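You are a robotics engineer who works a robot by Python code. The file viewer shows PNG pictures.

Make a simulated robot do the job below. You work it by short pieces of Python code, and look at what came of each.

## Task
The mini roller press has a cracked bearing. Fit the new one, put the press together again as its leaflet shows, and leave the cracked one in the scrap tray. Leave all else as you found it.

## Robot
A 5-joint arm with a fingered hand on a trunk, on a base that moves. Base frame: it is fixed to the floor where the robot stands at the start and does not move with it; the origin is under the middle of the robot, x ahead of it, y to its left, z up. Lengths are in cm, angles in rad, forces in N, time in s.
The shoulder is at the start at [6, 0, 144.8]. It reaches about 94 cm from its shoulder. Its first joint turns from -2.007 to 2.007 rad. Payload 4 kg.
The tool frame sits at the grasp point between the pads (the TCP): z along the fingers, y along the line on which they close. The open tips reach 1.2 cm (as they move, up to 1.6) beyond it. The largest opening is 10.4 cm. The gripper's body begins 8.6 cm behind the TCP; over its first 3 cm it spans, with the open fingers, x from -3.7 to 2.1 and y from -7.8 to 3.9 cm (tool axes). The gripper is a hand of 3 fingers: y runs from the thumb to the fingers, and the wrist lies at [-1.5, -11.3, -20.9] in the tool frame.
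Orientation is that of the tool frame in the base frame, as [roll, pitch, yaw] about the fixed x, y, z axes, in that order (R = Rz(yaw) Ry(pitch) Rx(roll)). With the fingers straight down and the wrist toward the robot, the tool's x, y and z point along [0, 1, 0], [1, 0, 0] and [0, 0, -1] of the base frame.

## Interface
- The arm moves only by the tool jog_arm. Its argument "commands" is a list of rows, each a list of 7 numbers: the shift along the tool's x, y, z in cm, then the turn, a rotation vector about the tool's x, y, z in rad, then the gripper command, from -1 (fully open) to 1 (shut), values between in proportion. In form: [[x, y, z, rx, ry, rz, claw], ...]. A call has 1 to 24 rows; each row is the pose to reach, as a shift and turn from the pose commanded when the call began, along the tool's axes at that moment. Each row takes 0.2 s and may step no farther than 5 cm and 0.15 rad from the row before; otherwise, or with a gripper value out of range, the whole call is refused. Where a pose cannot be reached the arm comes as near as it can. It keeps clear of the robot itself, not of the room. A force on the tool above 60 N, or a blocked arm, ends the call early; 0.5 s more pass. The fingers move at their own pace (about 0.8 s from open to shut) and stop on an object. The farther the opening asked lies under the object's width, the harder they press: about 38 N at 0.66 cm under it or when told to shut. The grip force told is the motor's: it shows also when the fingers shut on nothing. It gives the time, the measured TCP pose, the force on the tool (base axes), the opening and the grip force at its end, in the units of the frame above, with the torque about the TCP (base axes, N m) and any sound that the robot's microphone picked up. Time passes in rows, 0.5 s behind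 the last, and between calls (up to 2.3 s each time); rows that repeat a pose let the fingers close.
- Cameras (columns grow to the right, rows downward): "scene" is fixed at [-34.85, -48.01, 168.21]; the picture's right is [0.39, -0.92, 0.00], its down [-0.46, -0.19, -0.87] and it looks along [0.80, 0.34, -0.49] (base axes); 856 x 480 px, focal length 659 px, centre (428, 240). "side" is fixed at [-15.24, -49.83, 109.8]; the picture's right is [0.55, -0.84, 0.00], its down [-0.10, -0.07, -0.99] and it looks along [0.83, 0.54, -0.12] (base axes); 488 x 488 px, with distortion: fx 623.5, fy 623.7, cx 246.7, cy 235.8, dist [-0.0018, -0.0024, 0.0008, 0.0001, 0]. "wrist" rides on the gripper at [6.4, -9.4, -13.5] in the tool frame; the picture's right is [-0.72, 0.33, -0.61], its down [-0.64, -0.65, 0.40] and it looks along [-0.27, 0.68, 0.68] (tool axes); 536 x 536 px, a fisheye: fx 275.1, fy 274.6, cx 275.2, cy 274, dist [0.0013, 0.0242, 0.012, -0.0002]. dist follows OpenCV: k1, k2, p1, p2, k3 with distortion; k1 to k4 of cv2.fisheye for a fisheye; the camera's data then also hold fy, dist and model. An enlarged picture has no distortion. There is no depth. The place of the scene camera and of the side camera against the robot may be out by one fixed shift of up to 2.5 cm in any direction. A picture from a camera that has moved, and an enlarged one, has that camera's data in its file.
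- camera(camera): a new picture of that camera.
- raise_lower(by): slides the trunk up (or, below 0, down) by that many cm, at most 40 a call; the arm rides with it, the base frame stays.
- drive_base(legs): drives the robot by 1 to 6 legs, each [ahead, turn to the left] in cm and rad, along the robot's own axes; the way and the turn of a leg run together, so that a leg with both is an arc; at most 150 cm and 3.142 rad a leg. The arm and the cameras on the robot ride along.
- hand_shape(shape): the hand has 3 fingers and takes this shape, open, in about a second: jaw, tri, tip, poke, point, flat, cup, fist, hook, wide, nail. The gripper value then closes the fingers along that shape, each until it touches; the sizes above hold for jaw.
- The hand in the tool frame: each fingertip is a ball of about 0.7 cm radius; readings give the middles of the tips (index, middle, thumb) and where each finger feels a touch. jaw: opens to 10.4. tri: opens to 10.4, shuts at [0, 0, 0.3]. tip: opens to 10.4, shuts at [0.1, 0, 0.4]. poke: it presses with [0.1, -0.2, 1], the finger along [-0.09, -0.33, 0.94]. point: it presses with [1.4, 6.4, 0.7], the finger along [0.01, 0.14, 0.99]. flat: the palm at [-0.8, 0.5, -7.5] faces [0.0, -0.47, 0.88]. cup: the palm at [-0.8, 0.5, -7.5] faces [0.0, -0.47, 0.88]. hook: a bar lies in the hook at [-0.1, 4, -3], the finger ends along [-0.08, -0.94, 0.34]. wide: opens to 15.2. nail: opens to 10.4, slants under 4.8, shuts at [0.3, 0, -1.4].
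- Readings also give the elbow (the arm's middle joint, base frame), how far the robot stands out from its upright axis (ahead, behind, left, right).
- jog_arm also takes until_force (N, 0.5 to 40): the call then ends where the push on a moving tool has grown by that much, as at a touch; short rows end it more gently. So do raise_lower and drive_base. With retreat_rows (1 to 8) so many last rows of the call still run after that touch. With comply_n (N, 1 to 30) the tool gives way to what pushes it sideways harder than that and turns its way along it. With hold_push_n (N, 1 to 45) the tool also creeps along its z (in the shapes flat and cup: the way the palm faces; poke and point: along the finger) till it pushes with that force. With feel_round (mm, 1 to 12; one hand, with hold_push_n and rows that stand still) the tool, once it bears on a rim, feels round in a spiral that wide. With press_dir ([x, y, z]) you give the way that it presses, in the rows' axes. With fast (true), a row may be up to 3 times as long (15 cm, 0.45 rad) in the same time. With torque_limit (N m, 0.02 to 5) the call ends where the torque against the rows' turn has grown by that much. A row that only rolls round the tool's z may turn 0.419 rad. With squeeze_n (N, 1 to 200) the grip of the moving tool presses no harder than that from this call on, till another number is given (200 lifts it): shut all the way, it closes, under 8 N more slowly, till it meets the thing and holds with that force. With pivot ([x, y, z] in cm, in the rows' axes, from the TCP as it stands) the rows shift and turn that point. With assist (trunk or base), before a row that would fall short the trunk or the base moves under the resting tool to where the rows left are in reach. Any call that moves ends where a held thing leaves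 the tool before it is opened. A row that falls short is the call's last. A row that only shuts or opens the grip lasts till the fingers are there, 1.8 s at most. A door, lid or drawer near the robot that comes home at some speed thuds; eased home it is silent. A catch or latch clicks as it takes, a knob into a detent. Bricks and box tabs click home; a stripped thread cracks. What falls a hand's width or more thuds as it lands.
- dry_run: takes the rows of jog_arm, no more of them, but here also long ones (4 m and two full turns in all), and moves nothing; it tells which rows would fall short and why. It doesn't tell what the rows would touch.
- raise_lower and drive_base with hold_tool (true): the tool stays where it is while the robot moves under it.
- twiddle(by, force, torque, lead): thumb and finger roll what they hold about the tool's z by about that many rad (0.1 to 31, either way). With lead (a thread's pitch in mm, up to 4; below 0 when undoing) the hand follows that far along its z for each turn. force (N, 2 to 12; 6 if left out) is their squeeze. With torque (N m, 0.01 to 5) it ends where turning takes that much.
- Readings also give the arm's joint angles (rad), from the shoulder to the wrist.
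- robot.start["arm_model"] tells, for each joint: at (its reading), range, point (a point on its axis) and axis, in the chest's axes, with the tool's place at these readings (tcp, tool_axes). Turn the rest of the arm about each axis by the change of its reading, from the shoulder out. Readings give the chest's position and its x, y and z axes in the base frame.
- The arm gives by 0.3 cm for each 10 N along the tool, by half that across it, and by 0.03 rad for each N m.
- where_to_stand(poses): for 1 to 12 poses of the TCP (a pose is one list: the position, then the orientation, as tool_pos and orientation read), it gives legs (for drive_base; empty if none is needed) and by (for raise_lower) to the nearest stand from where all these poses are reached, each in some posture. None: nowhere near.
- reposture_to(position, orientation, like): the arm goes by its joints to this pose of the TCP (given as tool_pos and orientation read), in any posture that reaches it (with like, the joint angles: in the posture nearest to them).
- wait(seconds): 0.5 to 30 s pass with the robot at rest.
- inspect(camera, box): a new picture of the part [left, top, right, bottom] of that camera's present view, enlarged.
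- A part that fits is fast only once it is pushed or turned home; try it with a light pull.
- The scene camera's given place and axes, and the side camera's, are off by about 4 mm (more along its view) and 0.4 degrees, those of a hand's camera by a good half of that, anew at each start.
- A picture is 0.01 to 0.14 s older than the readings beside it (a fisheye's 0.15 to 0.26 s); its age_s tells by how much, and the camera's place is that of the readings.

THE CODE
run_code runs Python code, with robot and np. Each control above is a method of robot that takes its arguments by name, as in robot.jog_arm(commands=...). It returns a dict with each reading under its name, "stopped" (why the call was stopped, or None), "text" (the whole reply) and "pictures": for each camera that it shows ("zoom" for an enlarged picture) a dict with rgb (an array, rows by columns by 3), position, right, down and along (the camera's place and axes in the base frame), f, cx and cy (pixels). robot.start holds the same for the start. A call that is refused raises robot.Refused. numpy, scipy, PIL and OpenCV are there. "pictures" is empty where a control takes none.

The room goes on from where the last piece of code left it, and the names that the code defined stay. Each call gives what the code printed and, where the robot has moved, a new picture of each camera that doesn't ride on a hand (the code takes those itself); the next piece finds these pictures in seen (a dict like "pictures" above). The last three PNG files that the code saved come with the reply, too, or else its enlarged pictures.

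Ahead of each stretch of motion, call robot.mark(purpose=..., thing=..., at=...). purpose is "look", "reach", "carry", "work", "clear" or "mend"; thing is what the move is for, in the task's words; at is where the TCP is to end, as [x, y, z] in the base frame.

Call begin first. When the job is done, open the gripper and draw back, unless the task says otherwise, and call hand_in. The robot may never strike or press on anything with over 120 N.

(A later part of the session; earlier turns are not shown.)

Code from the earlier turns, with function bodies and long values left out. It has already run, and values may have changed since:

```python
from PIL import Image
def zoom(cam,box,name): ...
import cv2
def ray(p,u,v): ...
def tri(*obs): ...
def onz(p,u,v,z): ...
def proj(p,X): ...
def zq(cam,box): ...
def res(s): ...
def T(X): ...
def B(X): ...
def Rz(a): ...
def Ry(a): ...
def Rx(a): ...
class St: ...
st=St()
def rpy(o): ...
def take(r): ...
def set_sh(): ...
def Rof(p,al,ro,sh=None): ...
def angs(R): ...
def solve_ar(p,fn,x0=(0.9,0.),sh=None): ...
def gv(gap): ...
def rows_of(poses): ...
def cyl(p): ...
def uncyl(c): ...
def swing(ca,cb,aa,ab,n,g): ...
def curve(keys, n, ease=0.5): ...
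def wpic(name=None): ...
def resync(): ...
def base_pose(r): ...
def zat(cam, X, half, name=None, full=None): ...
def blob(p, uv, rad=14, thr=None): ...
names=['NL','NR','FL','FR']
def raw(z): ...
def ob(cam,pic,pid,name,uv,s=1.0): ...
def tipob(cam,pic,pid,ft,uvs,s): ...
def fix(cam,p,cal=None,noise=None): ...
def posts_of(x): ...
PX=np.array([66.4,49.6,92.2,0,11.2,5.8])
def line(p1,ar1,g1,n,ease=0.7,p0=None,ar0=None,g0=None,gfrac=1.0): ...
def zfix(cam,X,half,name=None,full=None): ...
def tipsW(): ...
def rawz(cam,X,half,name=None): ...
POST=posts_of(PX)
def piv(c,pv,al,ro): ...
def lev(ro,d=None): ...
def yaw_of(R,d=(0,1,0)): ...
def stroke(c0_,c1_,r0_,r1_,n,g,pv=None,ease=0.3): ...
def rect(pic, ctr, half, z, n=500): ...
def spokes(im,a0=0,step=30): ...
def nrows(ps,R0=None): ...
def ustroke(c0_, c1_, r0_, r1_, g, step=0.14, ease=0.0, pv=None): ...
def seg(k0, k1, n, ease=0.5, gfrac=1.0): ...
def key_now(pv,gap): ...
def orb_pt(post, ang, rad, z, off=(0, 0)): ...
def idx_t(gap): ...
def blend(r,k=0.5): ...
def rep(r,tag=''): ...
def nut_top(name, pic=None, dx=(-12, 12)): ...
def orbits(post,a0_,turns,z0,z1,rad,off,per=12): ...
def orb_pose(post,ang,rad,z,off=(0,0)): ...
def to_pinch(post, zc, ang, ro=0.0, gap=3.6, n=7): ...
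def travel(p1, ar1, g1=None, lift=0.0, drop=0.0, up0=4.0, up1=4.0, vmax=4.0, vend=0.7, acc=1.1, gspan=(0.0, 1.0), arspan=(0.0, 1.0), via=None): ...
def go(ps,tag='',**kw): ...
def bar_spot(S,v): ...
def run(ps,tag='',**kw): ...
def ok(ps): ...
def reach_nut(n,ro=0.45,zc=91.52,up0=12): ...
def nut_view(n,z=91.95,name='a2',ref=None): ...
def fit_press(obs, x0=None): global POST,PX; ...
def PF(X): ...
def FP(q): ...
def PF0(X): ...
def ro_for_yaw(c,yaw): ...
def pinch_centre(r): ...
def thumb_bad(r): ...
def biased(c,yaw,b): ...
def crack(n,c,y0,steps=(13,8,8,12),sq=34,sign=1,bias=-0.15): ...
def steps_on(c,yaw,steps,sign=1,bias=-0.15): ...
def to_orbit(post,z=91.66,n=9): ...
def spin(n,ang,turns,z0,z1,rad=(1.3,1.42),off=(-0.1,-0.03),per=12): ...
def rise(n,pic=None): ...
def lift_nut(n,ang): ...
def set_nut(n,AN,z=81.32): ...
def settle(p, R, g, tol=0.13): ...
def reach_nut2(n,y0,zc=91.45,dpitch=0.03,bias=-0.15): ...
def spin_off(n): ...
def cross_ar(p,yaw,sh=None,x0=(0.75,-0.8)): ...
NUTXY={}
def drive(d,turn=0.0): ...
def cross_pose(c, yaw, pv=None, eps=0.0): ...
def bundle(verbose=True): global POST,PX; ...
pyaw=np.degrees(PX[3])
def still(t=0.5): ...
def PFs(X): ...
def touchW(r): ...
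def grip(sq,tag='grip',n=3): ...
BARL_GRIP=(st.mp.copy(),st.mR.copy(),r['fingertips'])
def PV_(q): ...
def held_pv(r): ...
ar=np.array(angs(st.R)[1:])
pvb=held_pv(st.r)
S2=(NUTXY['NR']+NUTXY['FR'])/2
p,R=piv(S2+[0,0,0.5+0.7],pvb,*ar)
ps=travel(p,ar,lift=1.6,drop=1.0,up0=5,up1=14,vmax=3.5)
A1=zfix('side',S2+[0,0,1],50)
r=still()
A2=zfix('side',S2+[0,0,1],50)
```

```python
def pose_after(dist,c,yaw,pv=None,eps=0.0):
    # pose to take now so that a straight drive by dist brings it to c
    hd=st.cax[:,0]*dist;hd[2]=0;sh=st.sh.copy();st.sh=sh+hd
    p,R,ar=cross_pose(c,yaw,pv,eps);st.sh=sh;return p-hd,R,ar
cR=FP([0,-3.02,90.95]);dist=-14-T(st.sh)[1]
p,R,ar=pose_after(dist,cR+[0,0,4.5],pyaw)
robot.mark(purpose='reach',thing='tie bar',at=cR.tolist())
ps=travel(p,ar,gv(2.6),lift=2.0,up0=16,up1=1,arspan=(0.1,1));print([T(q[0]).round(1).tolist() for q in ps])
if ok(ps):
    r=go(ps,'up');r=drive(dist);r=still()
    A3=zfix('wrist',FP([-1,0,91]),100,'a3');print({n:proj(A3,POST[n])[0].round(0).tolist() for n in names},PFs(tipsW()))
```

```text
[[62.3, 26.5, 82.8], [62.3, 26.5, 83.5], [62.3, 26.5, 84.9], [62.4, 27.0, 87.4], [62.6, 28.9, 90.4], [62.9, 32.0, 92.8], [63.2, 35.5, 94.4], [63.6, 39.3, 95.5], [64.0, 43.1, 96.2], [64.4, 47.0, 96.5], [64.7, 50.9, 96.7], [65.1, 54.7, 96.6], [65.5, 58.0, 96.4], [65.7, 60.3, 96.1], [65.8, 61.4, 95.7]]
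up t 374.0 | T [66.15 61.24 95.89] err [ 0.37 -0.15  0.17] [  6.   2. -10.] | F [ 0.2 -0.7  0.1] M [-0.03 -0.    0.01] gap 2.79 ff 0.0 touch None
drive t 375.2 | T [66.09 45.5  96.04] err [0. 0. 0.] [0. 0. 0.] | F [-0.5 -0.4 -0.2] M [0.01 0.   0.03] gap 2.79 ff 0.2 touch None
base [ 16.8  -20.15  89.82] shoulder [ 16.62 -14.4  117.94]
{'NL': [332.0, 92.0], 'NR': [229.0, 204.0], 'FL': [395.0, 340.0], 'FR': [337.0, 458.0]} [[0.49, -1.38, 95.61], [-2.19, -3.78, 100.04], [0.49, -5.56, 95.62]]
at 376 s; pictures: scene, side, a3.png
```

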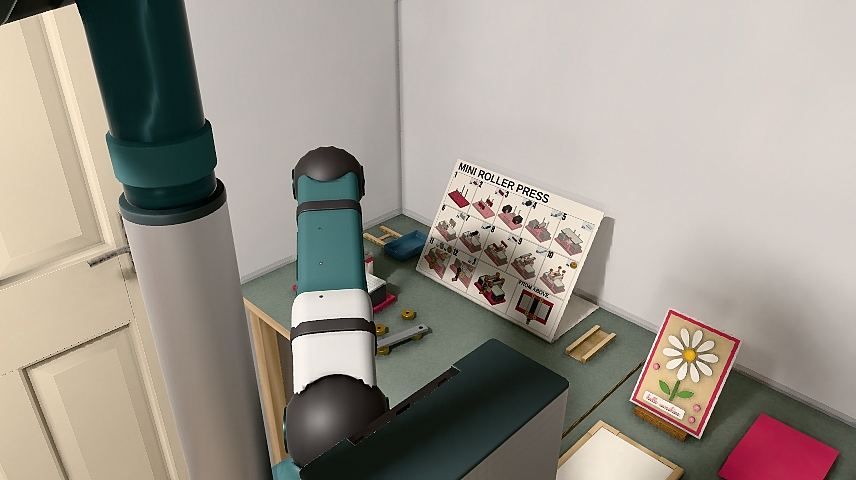

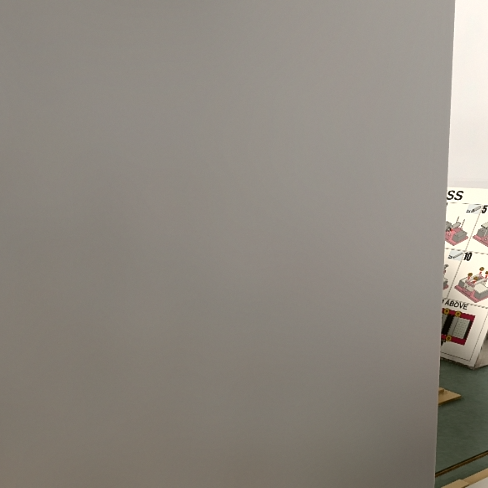

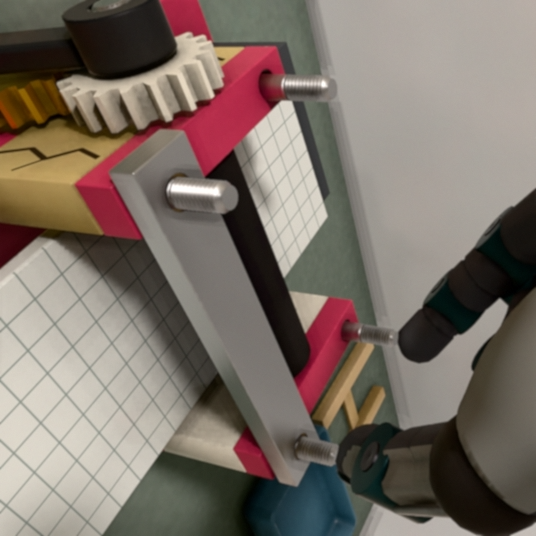

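```python
import inspect as _insp
print(st.r['text'])
p=wpic('w.png')
```

```text
clock: 375.7
tool_pos: [78.42, 18.0, 95.91]
orientation: [3.136, 0.721, 2.811]
contact_force: [-0.2, -0.1, 0.1]
mean force: [0.43, -0.19, -0.07]
wrist_torque: [-0.01, 0.02, 0.01]
finger_gap: 2.79
finger_force: 0.0
shape: tip
fingertips: [[0.04, 2.02, 0.38], [-0.9, -0.39, -4.71], [-0.01, -2.16, 0.38]]
joint angles: [0.661, 1.028, 0.0, 1.232, 0.0, -0.052, -0.967]
elbow: [37.05, -3.63, 131.99]
trunk travel left (down, up): [-69.2, 29.8]
robot x, y, heading: [8.16, -24.94, 1.189]
stands out: [70.6, 28.6, 32.6, 51.0]
chest position: [7.95, -24.8, 117.96]
chest axes: [[0.3739, 0.9275, -0.0006], [-0.9275, 0.3739, 0.0], [0.0002, 0.0005, 1.0]]
at 376 s; pictures: w.png.png
```

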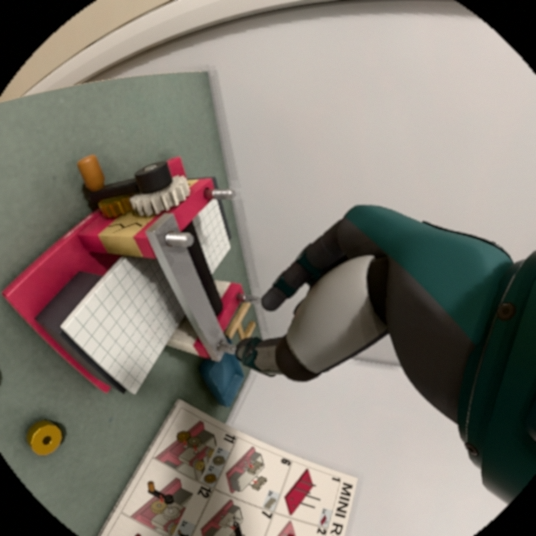

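```python
print(pyaw, PX)
cR=FP([0,-3.02,90.95])
p1,R1,ar1=cross_pose(cR,pyaw)
print(T(p1),ar1,angs(st.R), T(st.p))
robot.mark(purpose='reach',thing='right tie bar',at=[float(x) for x in p1+[0,0,-0.7]])
ps=line(p1,ar1,gv(2.6),6)
if ok(ps):
    r=run(ps,'down')
    print(PFs(tipsW()))
```

```text
3.5386014192434274 [65.75 49.1  92.02  0.06 11.24  5.85]
[65.74 46.07 91.22] [ 0.65 -0.97] (np.float64(0.5286003099246669), np.float64(0.6360756574717863), np.float64(-0.965711433028272)) [66.12 45.57 96.  ]
down t 377.2 | T [65.68 46.24 91.11] err [-0.06  0.17 -0.11] [-3.  3. -1.] | F [ 0.8 -0.  -1.4] M [-0.02  0.01 -0.01] gap 2.79 ff 0.0 touch None
[[-0.03, -0.83, 90.79], [-2.66, -3.22, 95.26], [0.01, -5.01, 90.84]]
at 377 s; pictures: scene, side
```

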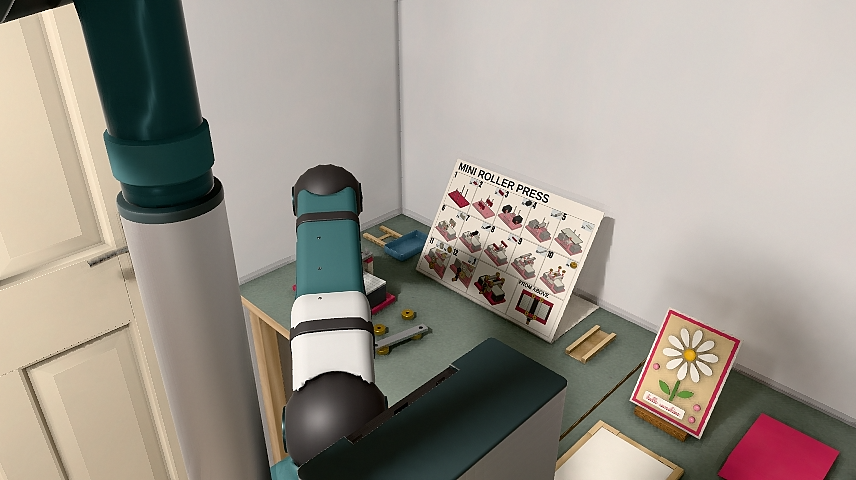

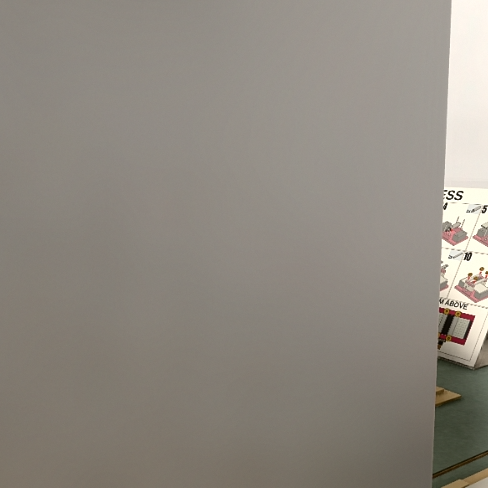

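```python
p2=st.p+[0,0,-0.65]+PV_([0,-0.08,0])
ps=line(p2,angs(st.R)[1:],gv(2.6),3,ease=0.3)
r=run(ps,'touch',until_force=3)
print(PFs(tipsW()),touchW(r))
```

```text
touch t 378.3 | T [65.74 46.24 90.52] err [0.03 0.16 0.01] [ 2.  2. -2.] | F [1.1 0.4 1.3] M [ 0.02 -0.01 -0.01] gap 2.79 ff 0.1 touch [[0.24, 2.13, 1.2], None, None]
[[0.04, -0.84, 90.21], [-2.59, -3.25, 94.67], [0.07, -5.02, 90.24]] [[0.43, -0.73, 89.46], None, None]
at 378 s; pictures: scene, side
```

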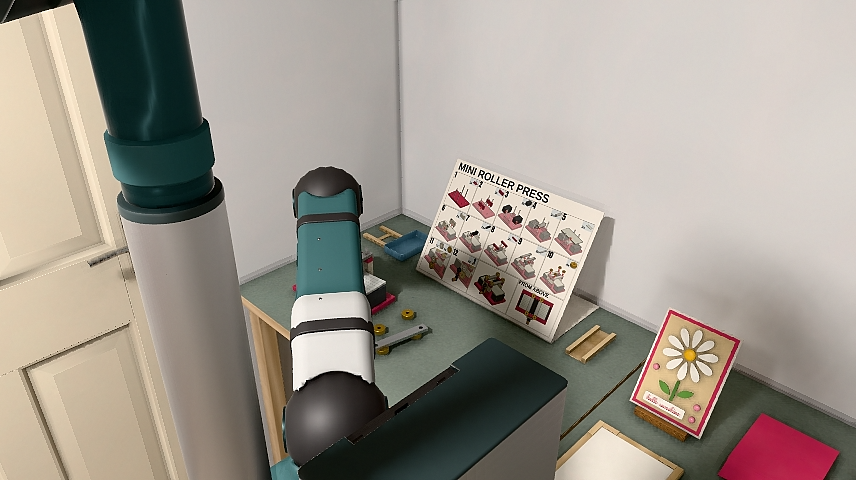

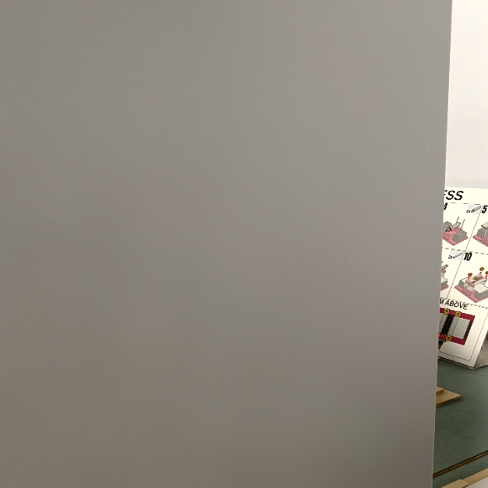

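```python
r=grip(12)
print(PFs(tipsW()),touchW(r))
r=grip(19)
print(PFs(tipsW()),touchW(r))
r=still();print(T(r['mean force']))
p=zfix('wrist',FP([0,-2.9,90.3]),8,'w')
```

```text
grip t 381.8 | T [65.75 46.15 90.52] err [ 0.03 -0.    0.  ] [-1.  2. -1.] | F [ 0.2 -0.1  0.5] M [ 0.    0.   -0.02] gap 1.91 ff 12.0 touch [[-0.04, 1.0, 0.33], None, [-0.04, -1.02, 0.3]]
[[0.07, -1.54, 90.37], [-2.68, -3.24, 94.78], [0.02, -4.62, 90.35]] [[0.07, -1.94, 90.3], None, [0.05, -3.96, 90.32]]
grip t 382.6 | T [65.74 46.13 90.52] err [ 0.   -0.03  0.  ] [-1.  1. -0.] | F [0.3 0.2 0.3] M [-0.02 -0.01  0.01] gap 1.74 ff 18.9 touch [[-0.05, 0.98, 0.26], None, [0.04, -0.9, 0.16]]
[[0.06, -1.57, 90.37], [-3.09, -3.26, 95.22], [-0.1, -4.46, 90.33]] [[0.02, -1.99, 90.36], None, [-0.11, -3.86, 90.37]]
[0.05 0.22 0.17]
at 383 s; pictures: scene, side, w.png
```

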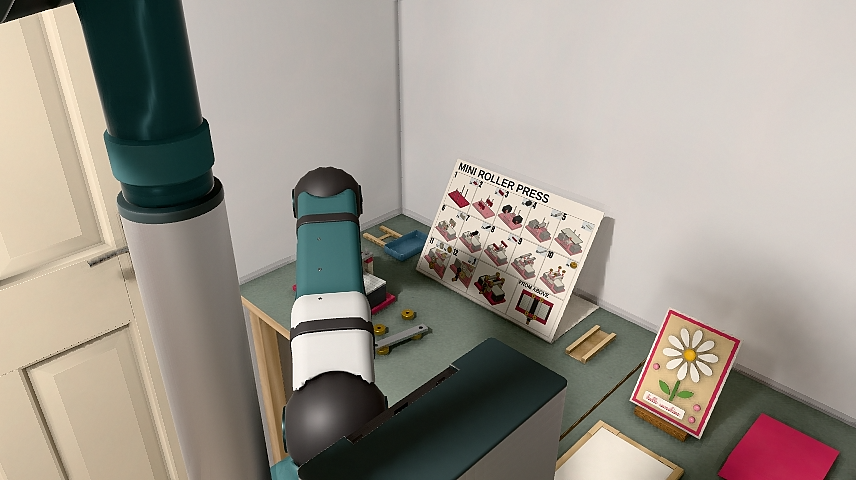

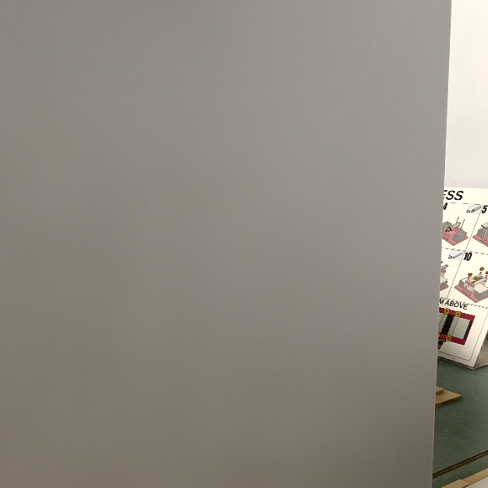

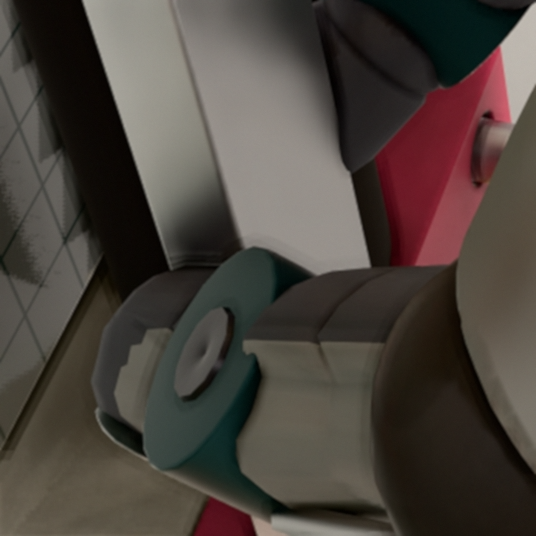

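```python
BARR_GRIP=(st.mp.copy(),st.mR.copy(),np.array(st.r['fingertips']),st.sh.copy(),angs(st.R)[1:])
print([type(x) for x in BARL_GRIP],len(BARL_GRIP))
S1=(NUTXY['NL']+NUTXY['FL'])/2
print(T(S1))
robot.mark(purpose='carry',thing='right tie bar',at=[float(S1[0]),float(S1[1]),82.0])
p0=st.p.copy();R0=st.R.copy()
ps=[(p0+[0,0,h],R0,1.0) for h in (0.15,0.4,0.7,1.0,1.35,1.7,2.1,2.6,3.1)]
r=run(ps,'lift',until_force=6)
print(PFs(tipsW()),touchW(r))
r=still();print(T(r['mean force']),T(r['wrist_torque']))
p=wpic('w')
```

```text
[<class 'numpy.ndarray'>, <class 'numpy.ndarray'>, <class 'list'>] 3
[66.48 32.2  81.18]
lift t 385.7 | T [65.6  46.07 93.62] err [-0.14 -0.07 -0.  ] [-0.  0. -0.] | F [-0.  -0.2 -2.8] M [ 0.02 -0.01 -0.01] gap 1.69 ff 19.5 touch [[0.18, 0.99, 0.22], None, [0.1, -1.07, 0.16]]
[[-0.18, -1.62, 93.3], [-3.5, -3.16, 98.53], [-0.25, -4.5, 93.43]] [[-0.32, -2.02, 93.33], None, [-0.3, -4.08, 93.43]]
[ 0.08  0.4  -1.98] [-0.01  0.01 -0.01]
at 386 s; pictures: scene, side, w.png
```

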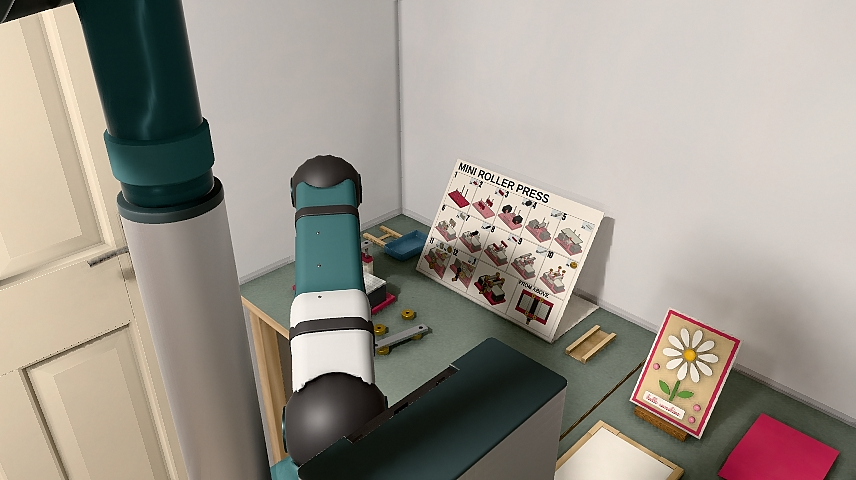

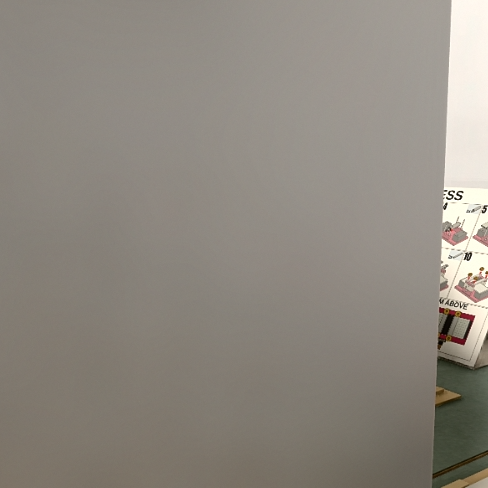

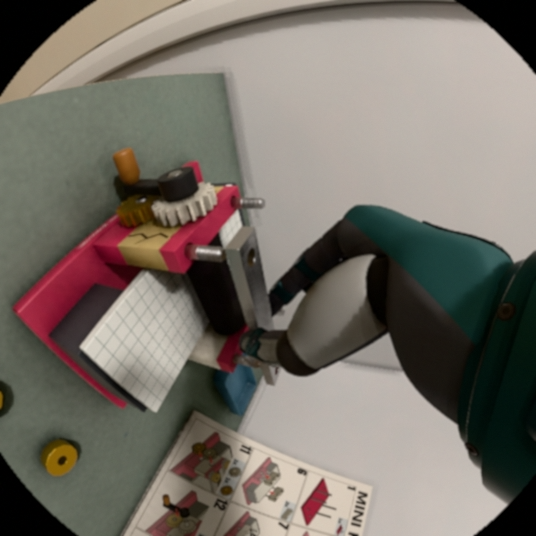

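```python
def tilt_of(R):
    z=R[:,2];y=R[:,1];h=np.cross(y,[0,0,1.]);h/=np.linalg.norm(h);return np.degrees(np.arctan2(z@h,-z[2]))
print('now',tilt_of(st.mR),yaw_of(st.mR))
pv=held_pv(st.r);print(pv)
for yw in (-12,-8,-6,-3.4,0,3):
    p1,R1,ar1=cross_pose(np.r_[S1[:2],82.0],yw,pv)
    print(yw,T(p1).round(2),ar1.round(2),round(tilt_of(R1),1))
# bar pose in hand from the wrist picture
p=fix('wrist',wpic())
for nm,q in [('near hole',[-5.62-0.2,-3.0,93.55]),('NR tip',[-5.62,-2.925,92.02])]:
    print(nm,proj(p,FP(q)).round(1))
z=zfix('wrist',FP([-5.0,-2.9,92.8]),5,'w')
print(proj(z,FP([-5.62-0.2,-3.0,93.55])),proj(z,FP([-5.62,-2.925,92.02])))
```

```text
now 40.909243076674684 93.44352363384974
[ 0.08 -0.05  0.27]
-12 [66.43 32.26 82.27] [ 0.76 -0.77] 30.2
-8 [66.4  32.26 82.27] [ 0.71 -0.86] 35.2
-6 [66.38 32.26 82.26] [ 0.68 -0.92] 38.0
-3.4 [66.36 32.25 82.25] [ 0.63 -0.98] 42.1
0 [66.33 32.25 82.24] [ 0.56 -1.08] 48.5
3 [66.3  32.24 82.22] [ 0.47 -1.18] 55.5
near hole [[247.1 255.2]]
NR tip [[222.6 254.7]]
[[350.01 166.57]] [[167.65 161.7 ]]
at 386 s; pictures: w.png
```

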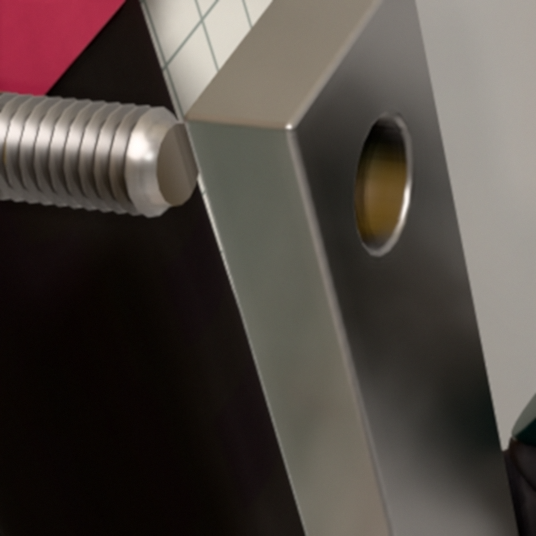

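```python
BARR_HOLE=(z,(383,184),st.mp.copy(),st.mR.copy())
p1,R1,ar1=cross_pose(np.r_[S1[:2],82.55],-4.0,pv)
ps=travel(p1,ar1,1.0,lift=0.0,drop=2.0,up0=2.0,up1=9.0,vmax=2.5,vend=0.5,acc=0.6)
print(len(ps));print([PF(x[0]).round(1).tolist() for x in ps])
if ok(ps):
    r=go(ps,'carry')
    print(T(tipsW()).round(2),touchW(r))
    r=still();print(T(r['mean force']))
    p=wpic('w')
```

```text
14
[[-0.2, -3.4, 94.1], [-0.2, -4.6, 94.4], [-0.3, -6.4, 94.3], [-0.3, -8.6, 93.8], [-0.3, -10.8, 93.0], [-0.4, -12.8, 91.9], [-0.4, -14.6, 90.4], [-0.4, -15.9, 88.5], [-0.4, -16.6, 86.6], [-0.4, -16.8, 85.2], [-0.4, -16.9, 84.2], [-0.4, -16.9, 83.7], [-0.4, -16.9, 83.3], [-0.4, -16.9, 82.8]]
carry t 389.5 | T [66.33 32.39 82.64] err [-0.03  0.14 -0.17] [-1. -6.  3.] | F [-0.1  0.5 -2.6] M [-0.   -0.02 -0.03] gap 1.69 ff 19.1 touch [[0.09, 1.0, 0.32], None, [0.08, -1.01, 0.2]]
[[66.58 33.77 82.32]
 [63.11 32.45 87.52]
 [66.32 30.9  82.45]] [[-0.17, -15.74, 82.34], None, [-0.5, -17.72, 82.44]]
[-0.18 -0.16 -1.37]
at 390 s; pictures: scene, side, w.png
```

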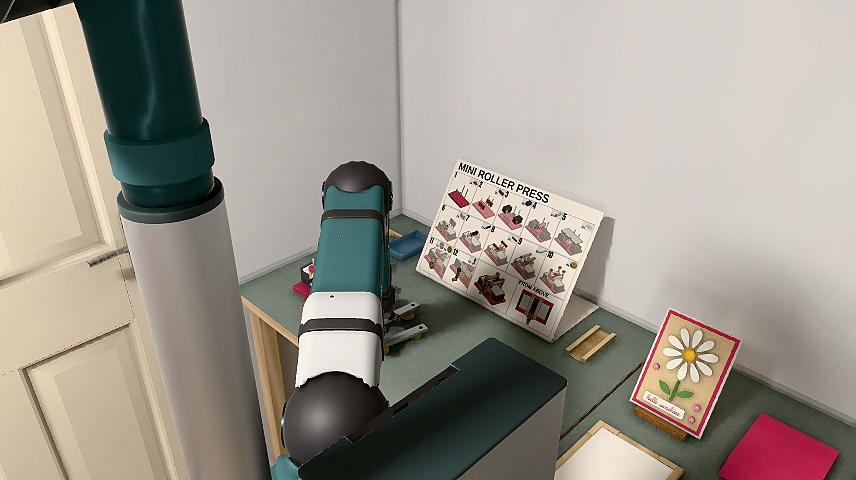

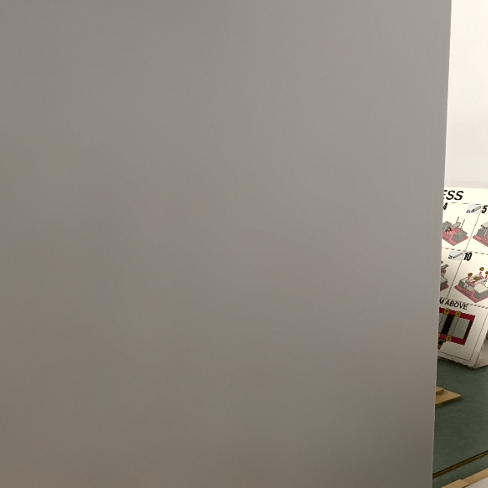

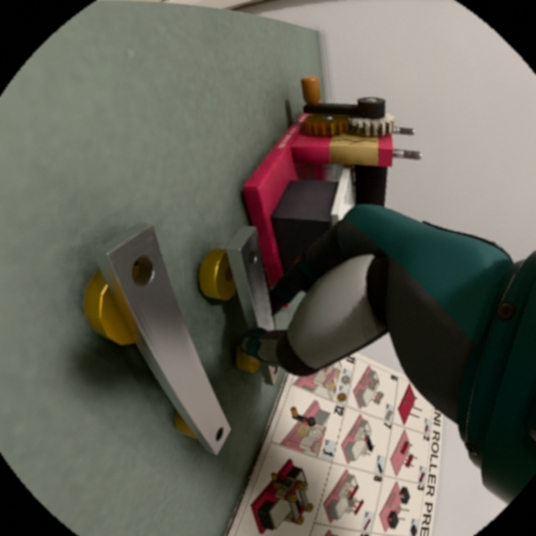

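```python
print(T(p['position']))
p0=st.p.copy();R0=st.R.copy()
ps=[(p0+[0,0,-h],R0,1.0) for h in (0.15,0.3,0.42,0.54,0.66,0.78)]
r=run(ps,'set',until_force=2.2)
print(T(tipsW()).round(2),touchW(r))
r=still();print(T(r['mean force']),T(r['wrist_torque']))
z=zfix('wrist',np.r_[NUTXY['NL'][:2],81.3],4,'w')
```

```text
[51.95 23.85 88.61]
set t 391.9 | T [66.23 32.21 82.08] err [0. 0. 0.] [0. 0. 0.] | F [-0.1  0.4  0.4] M [ 0.01  0.03 -0.02] gap 1.69 ff 18.6 touch [[0.12, 1.07, 0.31], None, [0.06, -0.99, 0.26]]
    stopped in row 6: the force on the tool changed by as much as was asked; the commanded pose now lies on the row's line, as far along as the tool got
[[66.48 33.59 81.76]
 [63.   32.29 86.95]
 [66.22 30.72 81.89]] [[-0.3, -15.84, 81.77], None, [-0.56, -17.88, 81.85]]
[ 0.03 -0.27  0.42] [ 0.02 -0.03  0.01]
at 392 s; pictures: scene, side, w.png
```

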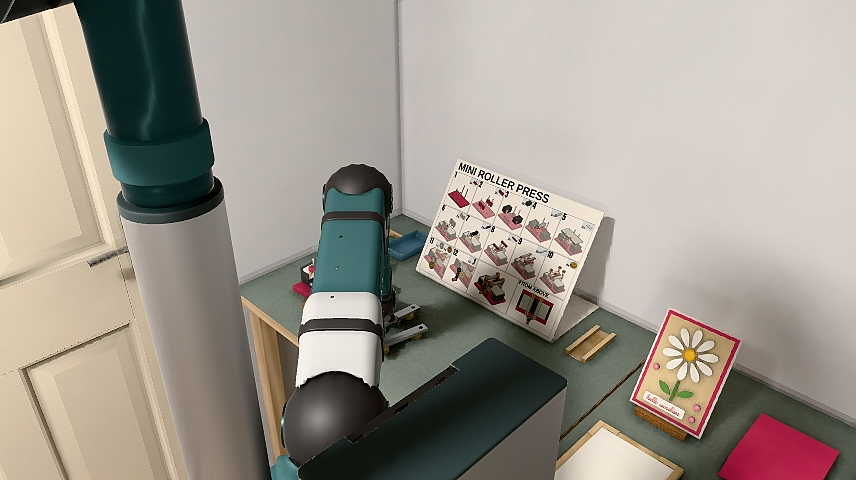

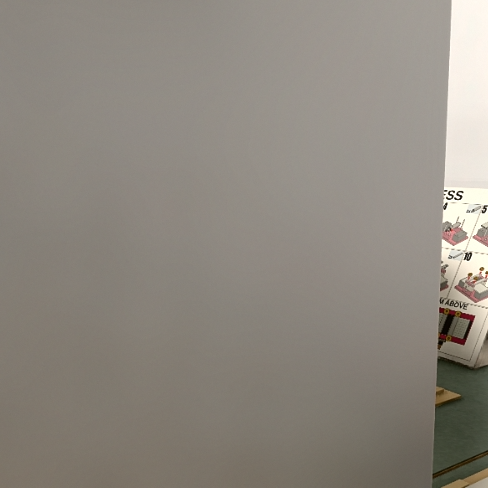

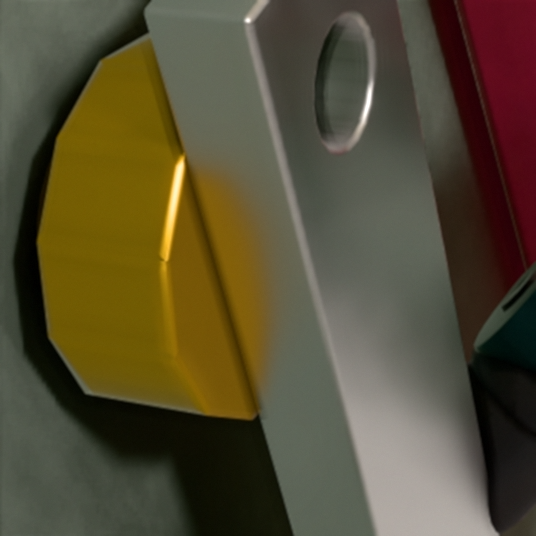

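```python
BARR_SET=(st.mp.copy(),st.mR.copy(),np.array(st.r['fingertips']),st.sh.copy(),angs(st.R)[1:])
for u in (-5.66,5.66):
    p1,R1,ar1=cross_pose(FP([u,0,89.35]),pyaw);print(u,T(p1).round(2),ar1.round(2),round(tilt_of(R1),1))
robot.mark(purpose='clear',thing='right tie bar',at=[float(x) for x in st.p+[0,0,2]])
p0=st.p.copy();R0=st.R.copy()
r=run([(p0,R0,gv(2.9))],'open')
print(r['fingertips'])
```

```text
-5.66 [59.94 48.74 89.64] [ 0.72 -0.85] 34.3
5.66 [71.19 49.43 89.61] [ 0.61 -1.01] 43.8
open t 393.7 | T [66.23 32.21 82.06] err [ 0.    0.   -0.02] [ 1.  3. -1.] | F [-0.2  0.1  0. ] M [-0.01  0.01  0.01] gap 3.17 ff 0.0 touch None
[[-0.08, 2.21, 0.38], [-0.87, -0.26, -4.95], [0.12, -2.35, 0.15]]
at 394 s; pictures: scene, side
```

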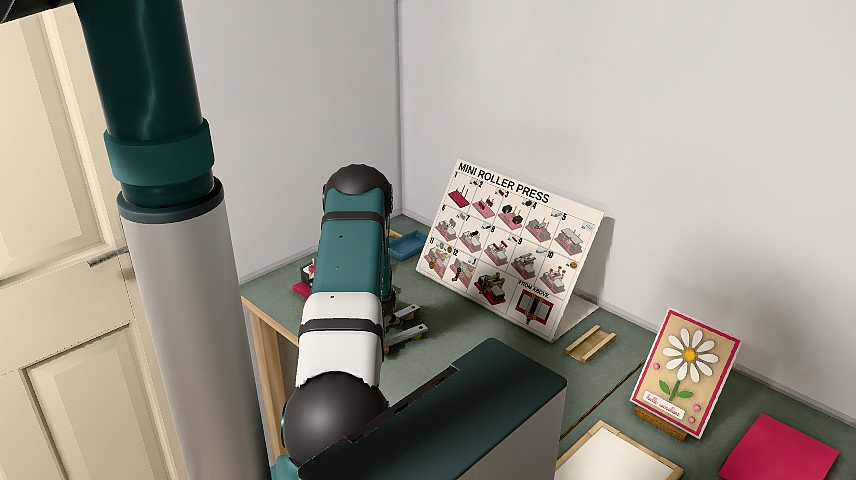

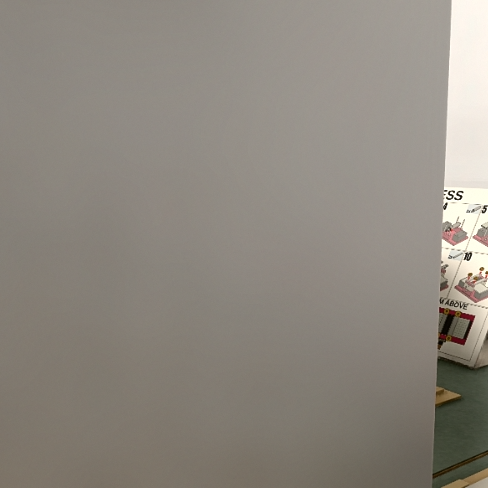

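```python
def gap_of(g): return (1-g)*10.4/2
def tips_path(ps):
    out=[]
    for p,R,g in ps:
        h=(gap_of(g)+1.47)/2
        out.append([PF(p+R@np.array([0,s*h,0.35])).round(1).tolist() for s in (1,-1)])
    return out
cN=FP([-5.66,0,89.35])
pN,RN,arN=cross_pose(cN,pyaw)
p1,R1,ar1=cross_pose(cN+[0,0,4.5],pyaw)
ps=travel(p1,ar1,gv(9.6),lift=2.5,drop=0.0,up0=13.0,up1=4.0,vmax=3.5,vend=0.7,gspan=(0.2,0.85))
for x in tips_path(ps): print(x)
robot.mark(purpose='reach',thing='near red cap',at=[float(x) for x in pN])
if ok(ps):
    r=go(ps,'to cap')
    r=still();print(PFs(tipsW()),r['fingertips'])
    p=fix('wrist',wpic('w'))
    for n in POST: print(n,proj(p,POST[n]).round(1))
```

```text
[[-0.1, -14.7, 82.5], [-0.6, -19.1, 82.5]]
[[-0.1, -14.7, 83.2], [-0.6, -19.1, 83.2]]
[[-0.1, -14.7, 84.2], [-0.6, -19.1, 84.2]]
[[-0.1, -14.6, 86.2], [-0.6, -19.0, 86.2]]
[[-0.4, -13.8, 89.1], [-0.9, -18.1, 89.1]]
[[-0.9, -11.7, 91.9], [-1.5, -16.7, 91.9]]
[[-1.7, -8.2, 94.0], [-2.3, -15.0, 94.0]]
[[-2.6, -4.2, 95.4], [-3.2, -13.1, 95.4]]
[[-3.7, -0.2, 96.0], [-4.2, -10.7, 96.0]]
[[-4.7, 3.1, 95.8], [-5.0, -7.9, 95.8]]
[[-5.4, 5.1, 94.9], [-5.5, -6.0, 94.9]]
[[-5.6, 5.5, 93.9], [-5.6, -5.5, 93.9]]
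to cap t 396.6 | T [60.13 48.88 94.05] err [ 0.19  0.14 -0.09] [-5.  2. -6.] | F [ 0.1 -0.1  0.5] M [-0.02  0.03  0.  ] gap 9.29 ff 0.1 touch None
[[-5.41, 5.56, 93.86], [-7.51, -0.13, 98.37], [-5.47, -5.49, 93.82]] [[-0.08, 5.44, 0.27], [-0.89, -0.28, -4.62], [-0.03, -5.61, 0.32]]
NL [[254.4 290.6]]
NR [[219.2 355.9]]
FL [[288.  368.5]]
FR [[268.5 420. ]]
at 397 s; pictures: scene, side, w.png
```

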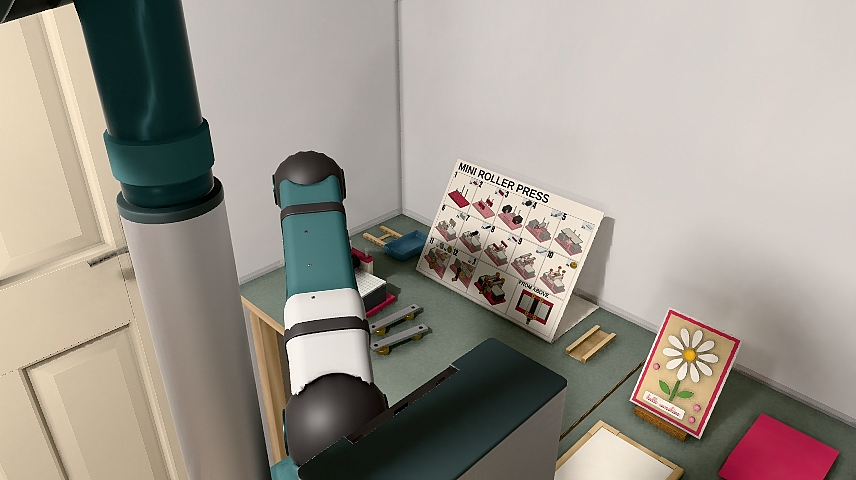

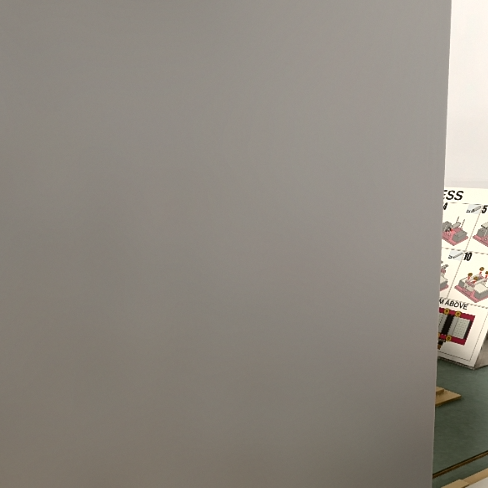

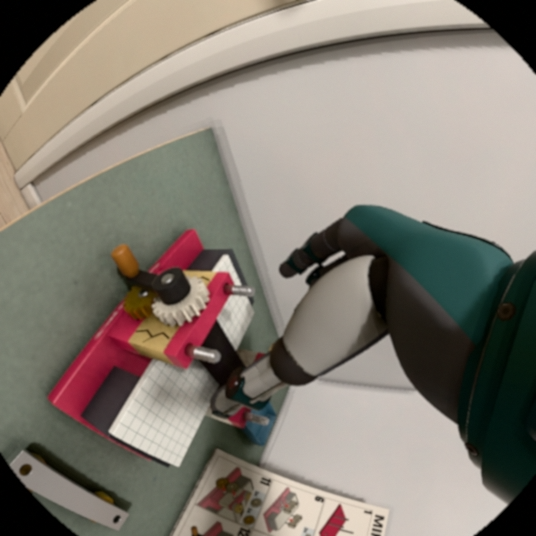

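```python
def overlay(z,pts,name,segs=()):
    im=z['rgb'].copy()
    for a,b in segs:
        q=proj(z,np.linspace(a,b,8))
        cv2.polylines(im,[np.round(q*16).astype(np.int32)],False,(0,255,0),1,cv2.LINE_AA,4)
    for X in pts:
        u,v=proj(z,X)[0];cv2.drawMarker(im,(int(round(u)),int(round(v))),(0,255,255),cv2.MARKER_CROSS,9,1)
    Image.fromarray(im).save(name+'.png')
def box(u0,u1,v0,v1,z0,z1,F=None):
    F=FP if F is None else F
    c=[[F([u,v,z]) for z in (z0,z1)] for u,v in ((u0,v0),(u1,v0),(u1,v1),(u0,v1))];s=[]
    for i in range(4):
        s.append((c[i][0],c[i][1]))
        for k in (0,1): s.append((c[i][k],c[(i+1)%4][k]))
    return s
z=zfix('wrist',FP([-5.66,-0.8,88.5]),7,'w')
overlay(z,list(POST.values()),'o',box(-6.5,-4.82,-4.03,4.03,88.52,89.73)+box(-6.5,-4.82,-4.03,4.03,84.72,88.52))
```

```text
at 397 s; pictures: w.png, o.png
```

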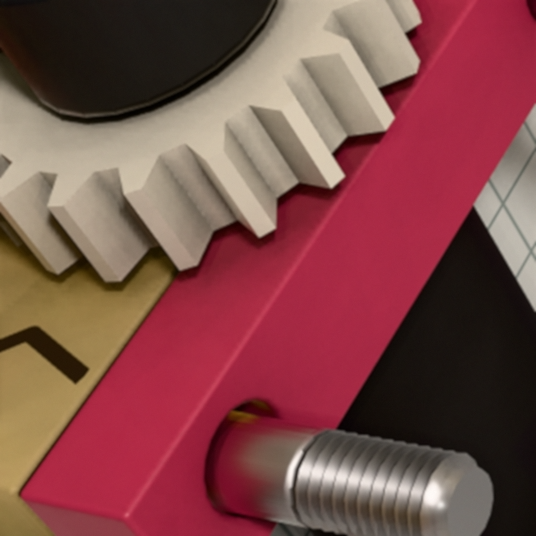

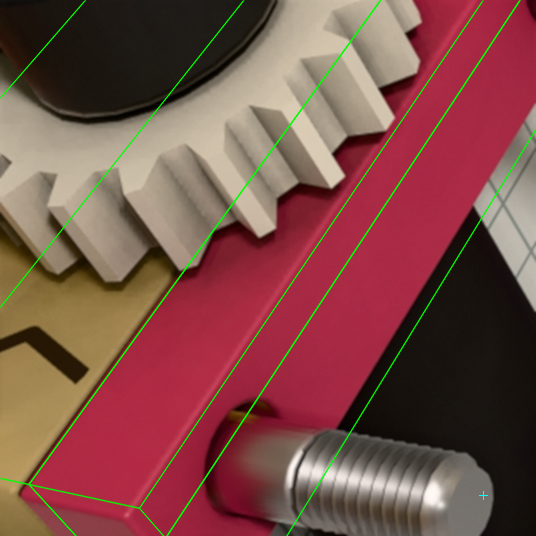

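```python
pN,RN,arN=cross_pose(FP([-5.70,-0.03,89.40]),pyaw,np.array([-0.03,-0.05,0.30]))
ps=line(pN,arN,gv(9.4),6)
r=run(ps,'down',until_force=4)
print(PFs(tipsW()),touchW(r))
```

```text
down t 399.3 | T [59.95 48.78 89.74] err [0.09 0.03 0.11] [-3.  1. -5.] | F [ 1.4 -0.8 -0.3] M [ 0.04 -0.02 -0.01] gap 9.03 ff 0.0 touch None
[[-5.6, 5.47, 89.46], [-7.66, -0.21, 94.06], [-5.63, -5.49, 89.54]] []
at 399 s; pictures: scene, side
```

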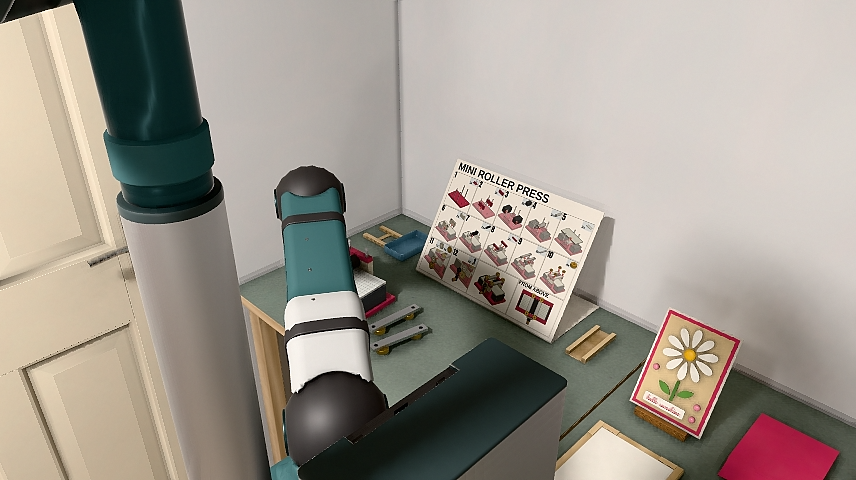

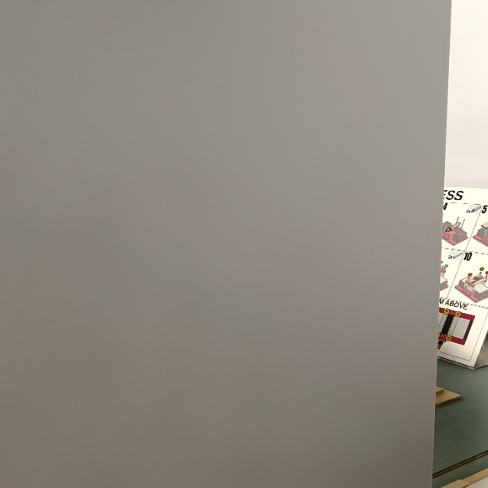

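```python
p0=st.p+[0,0,-0.2]+PV_([-0.02,0,0]);R0=st.R.copy()
r=run([(p0,R0,gv(8.7))],'narrow')
print(PFs(tipsW()),touchW(r))
r=grip(9)
print(PFs(tipsW()),touchW(r),r['fingertips'])
r=still()
z=zfix('wrist',FP([-5.66,-0.8,88.5]),90,'w')
```

```text
narrow t 400.0 | T [59.93 48.76 89.54] err [ 0.04 -0.    0.05] [-2.  0. -2.] | F [-0.1  0.1  0.7] M [ 0.   -0.01 -0.01] gap 8.96 ff 7.4 touch None
[[-5.58, 4.8, 89.12], [-7.76, -0.31, 93.99], [-5.58, -4.92, 89.19]] []
grip t 401.1 | T [59.98 48.76 89.5 ] err [ 0.07 -0.   -0.01] [-1.  0. -1.] | F [ 0.2 -0.  -0.2] M [ 0.   -0.03  0.02] gap 8.27 ff 9.4 touch [[0.07, 3.96, 0.47], None, [-0.03, -4.01, 0.24]]
[[-5.48, 4.46, 89.0], [-7.97, -0.42, 94.31], [-5.6, -4.57, 89.22]] [[-5.55, 3.98, 89.06], None, [-5.64, -3.99, 89.33]] [[0.05, 4.44, 0.56], [-0.88, -0.47, -5.21], [0.0, -4.59, 0.35]]
at 402 s; pictures: scene, side, w.png
```

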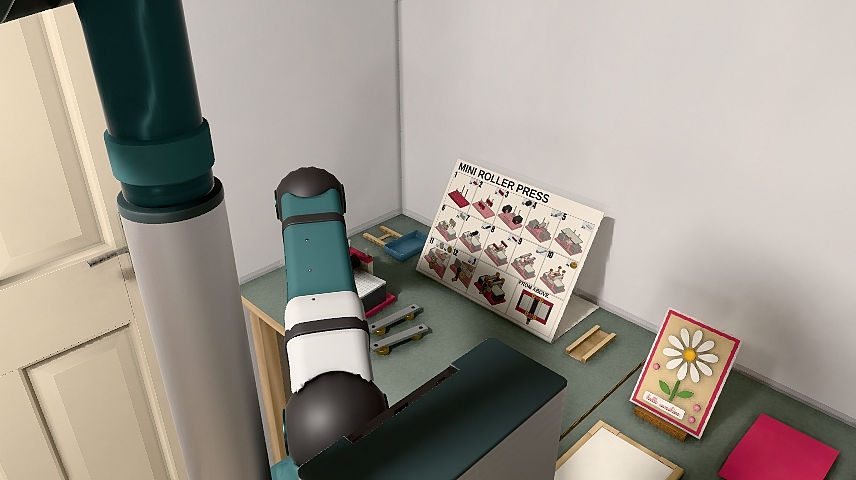

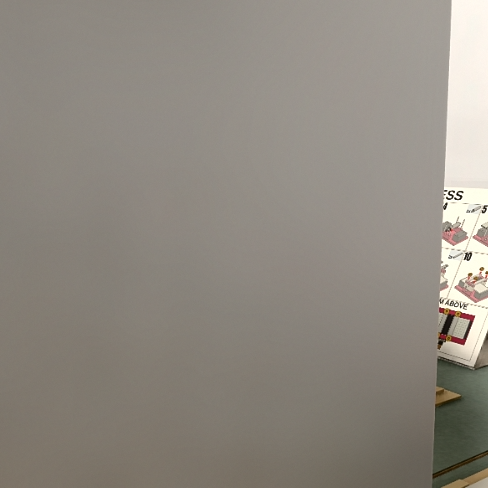

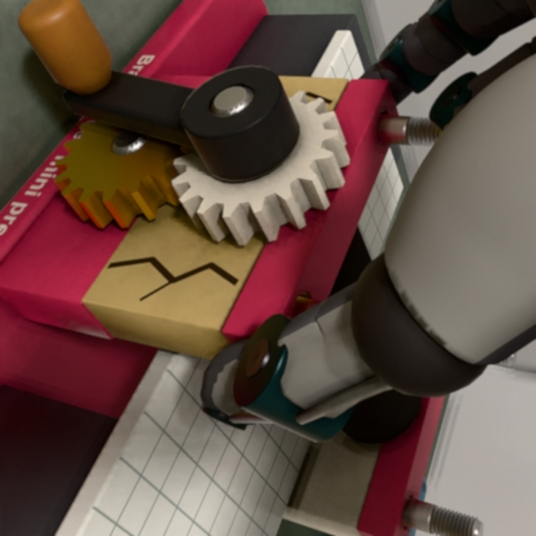

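```python
CAPN_GRIP=(st.mp.copy(),st.mR.copy(),np.array(st.r['fingertips']),st.sh.copy(),angs(st.R)[1:])
robot.mark(purpose='carry',thing='near red cap',at=[float(x) for x in B([72.3,8.2,81.5])])
p0=st.p.copy();R0=st.R.copy()
ps=[(p0+[0,0,h],R0,1.0) for h in (0.2,0.5,0.9,1.35,1.8,2.3,2.8,3.3,3.8,4.3,4.8)]
r=run(ps,'lift',until_force=5)
print(PFs(tipsW()),touchW(r),r['fingertips'])
r=still();print(T(r['mean force']),T(r['wrist_torque']))
z=zfix('wrist',FP([-5.66,-0.8,90.5]),90,'w')
```

```text
lift t 404.9 | T [59.9  48.78 94.31] err [-0.06  0.02  0.01] [-0.  0. -1.] | F [-0.3 -0.6  0. ] M [-0.01  0.01 -0.01] gap 7.97 ff 9.7 touch [[0.03, 3.89, 0.43], None, [0.01, -4.11, 0.25]]
[[-5.57, 4.4, 94.03], [-8.44, -0.2, 99.63], [-5.68, -4.54, 94.03]] [[-5.62, 3.94, 93.93], None, [-5.75, -4.06, 94.11]] [[-0.07, 4.35, 0.37], [-0.85, -0.28, -5.85], [0.0, -4.59, 0.35]]
[ 0.13  0.01 -0.24] [ 0.01 -0.01 -0.02]
at 405 s; pictures: scene, side, w.png
```

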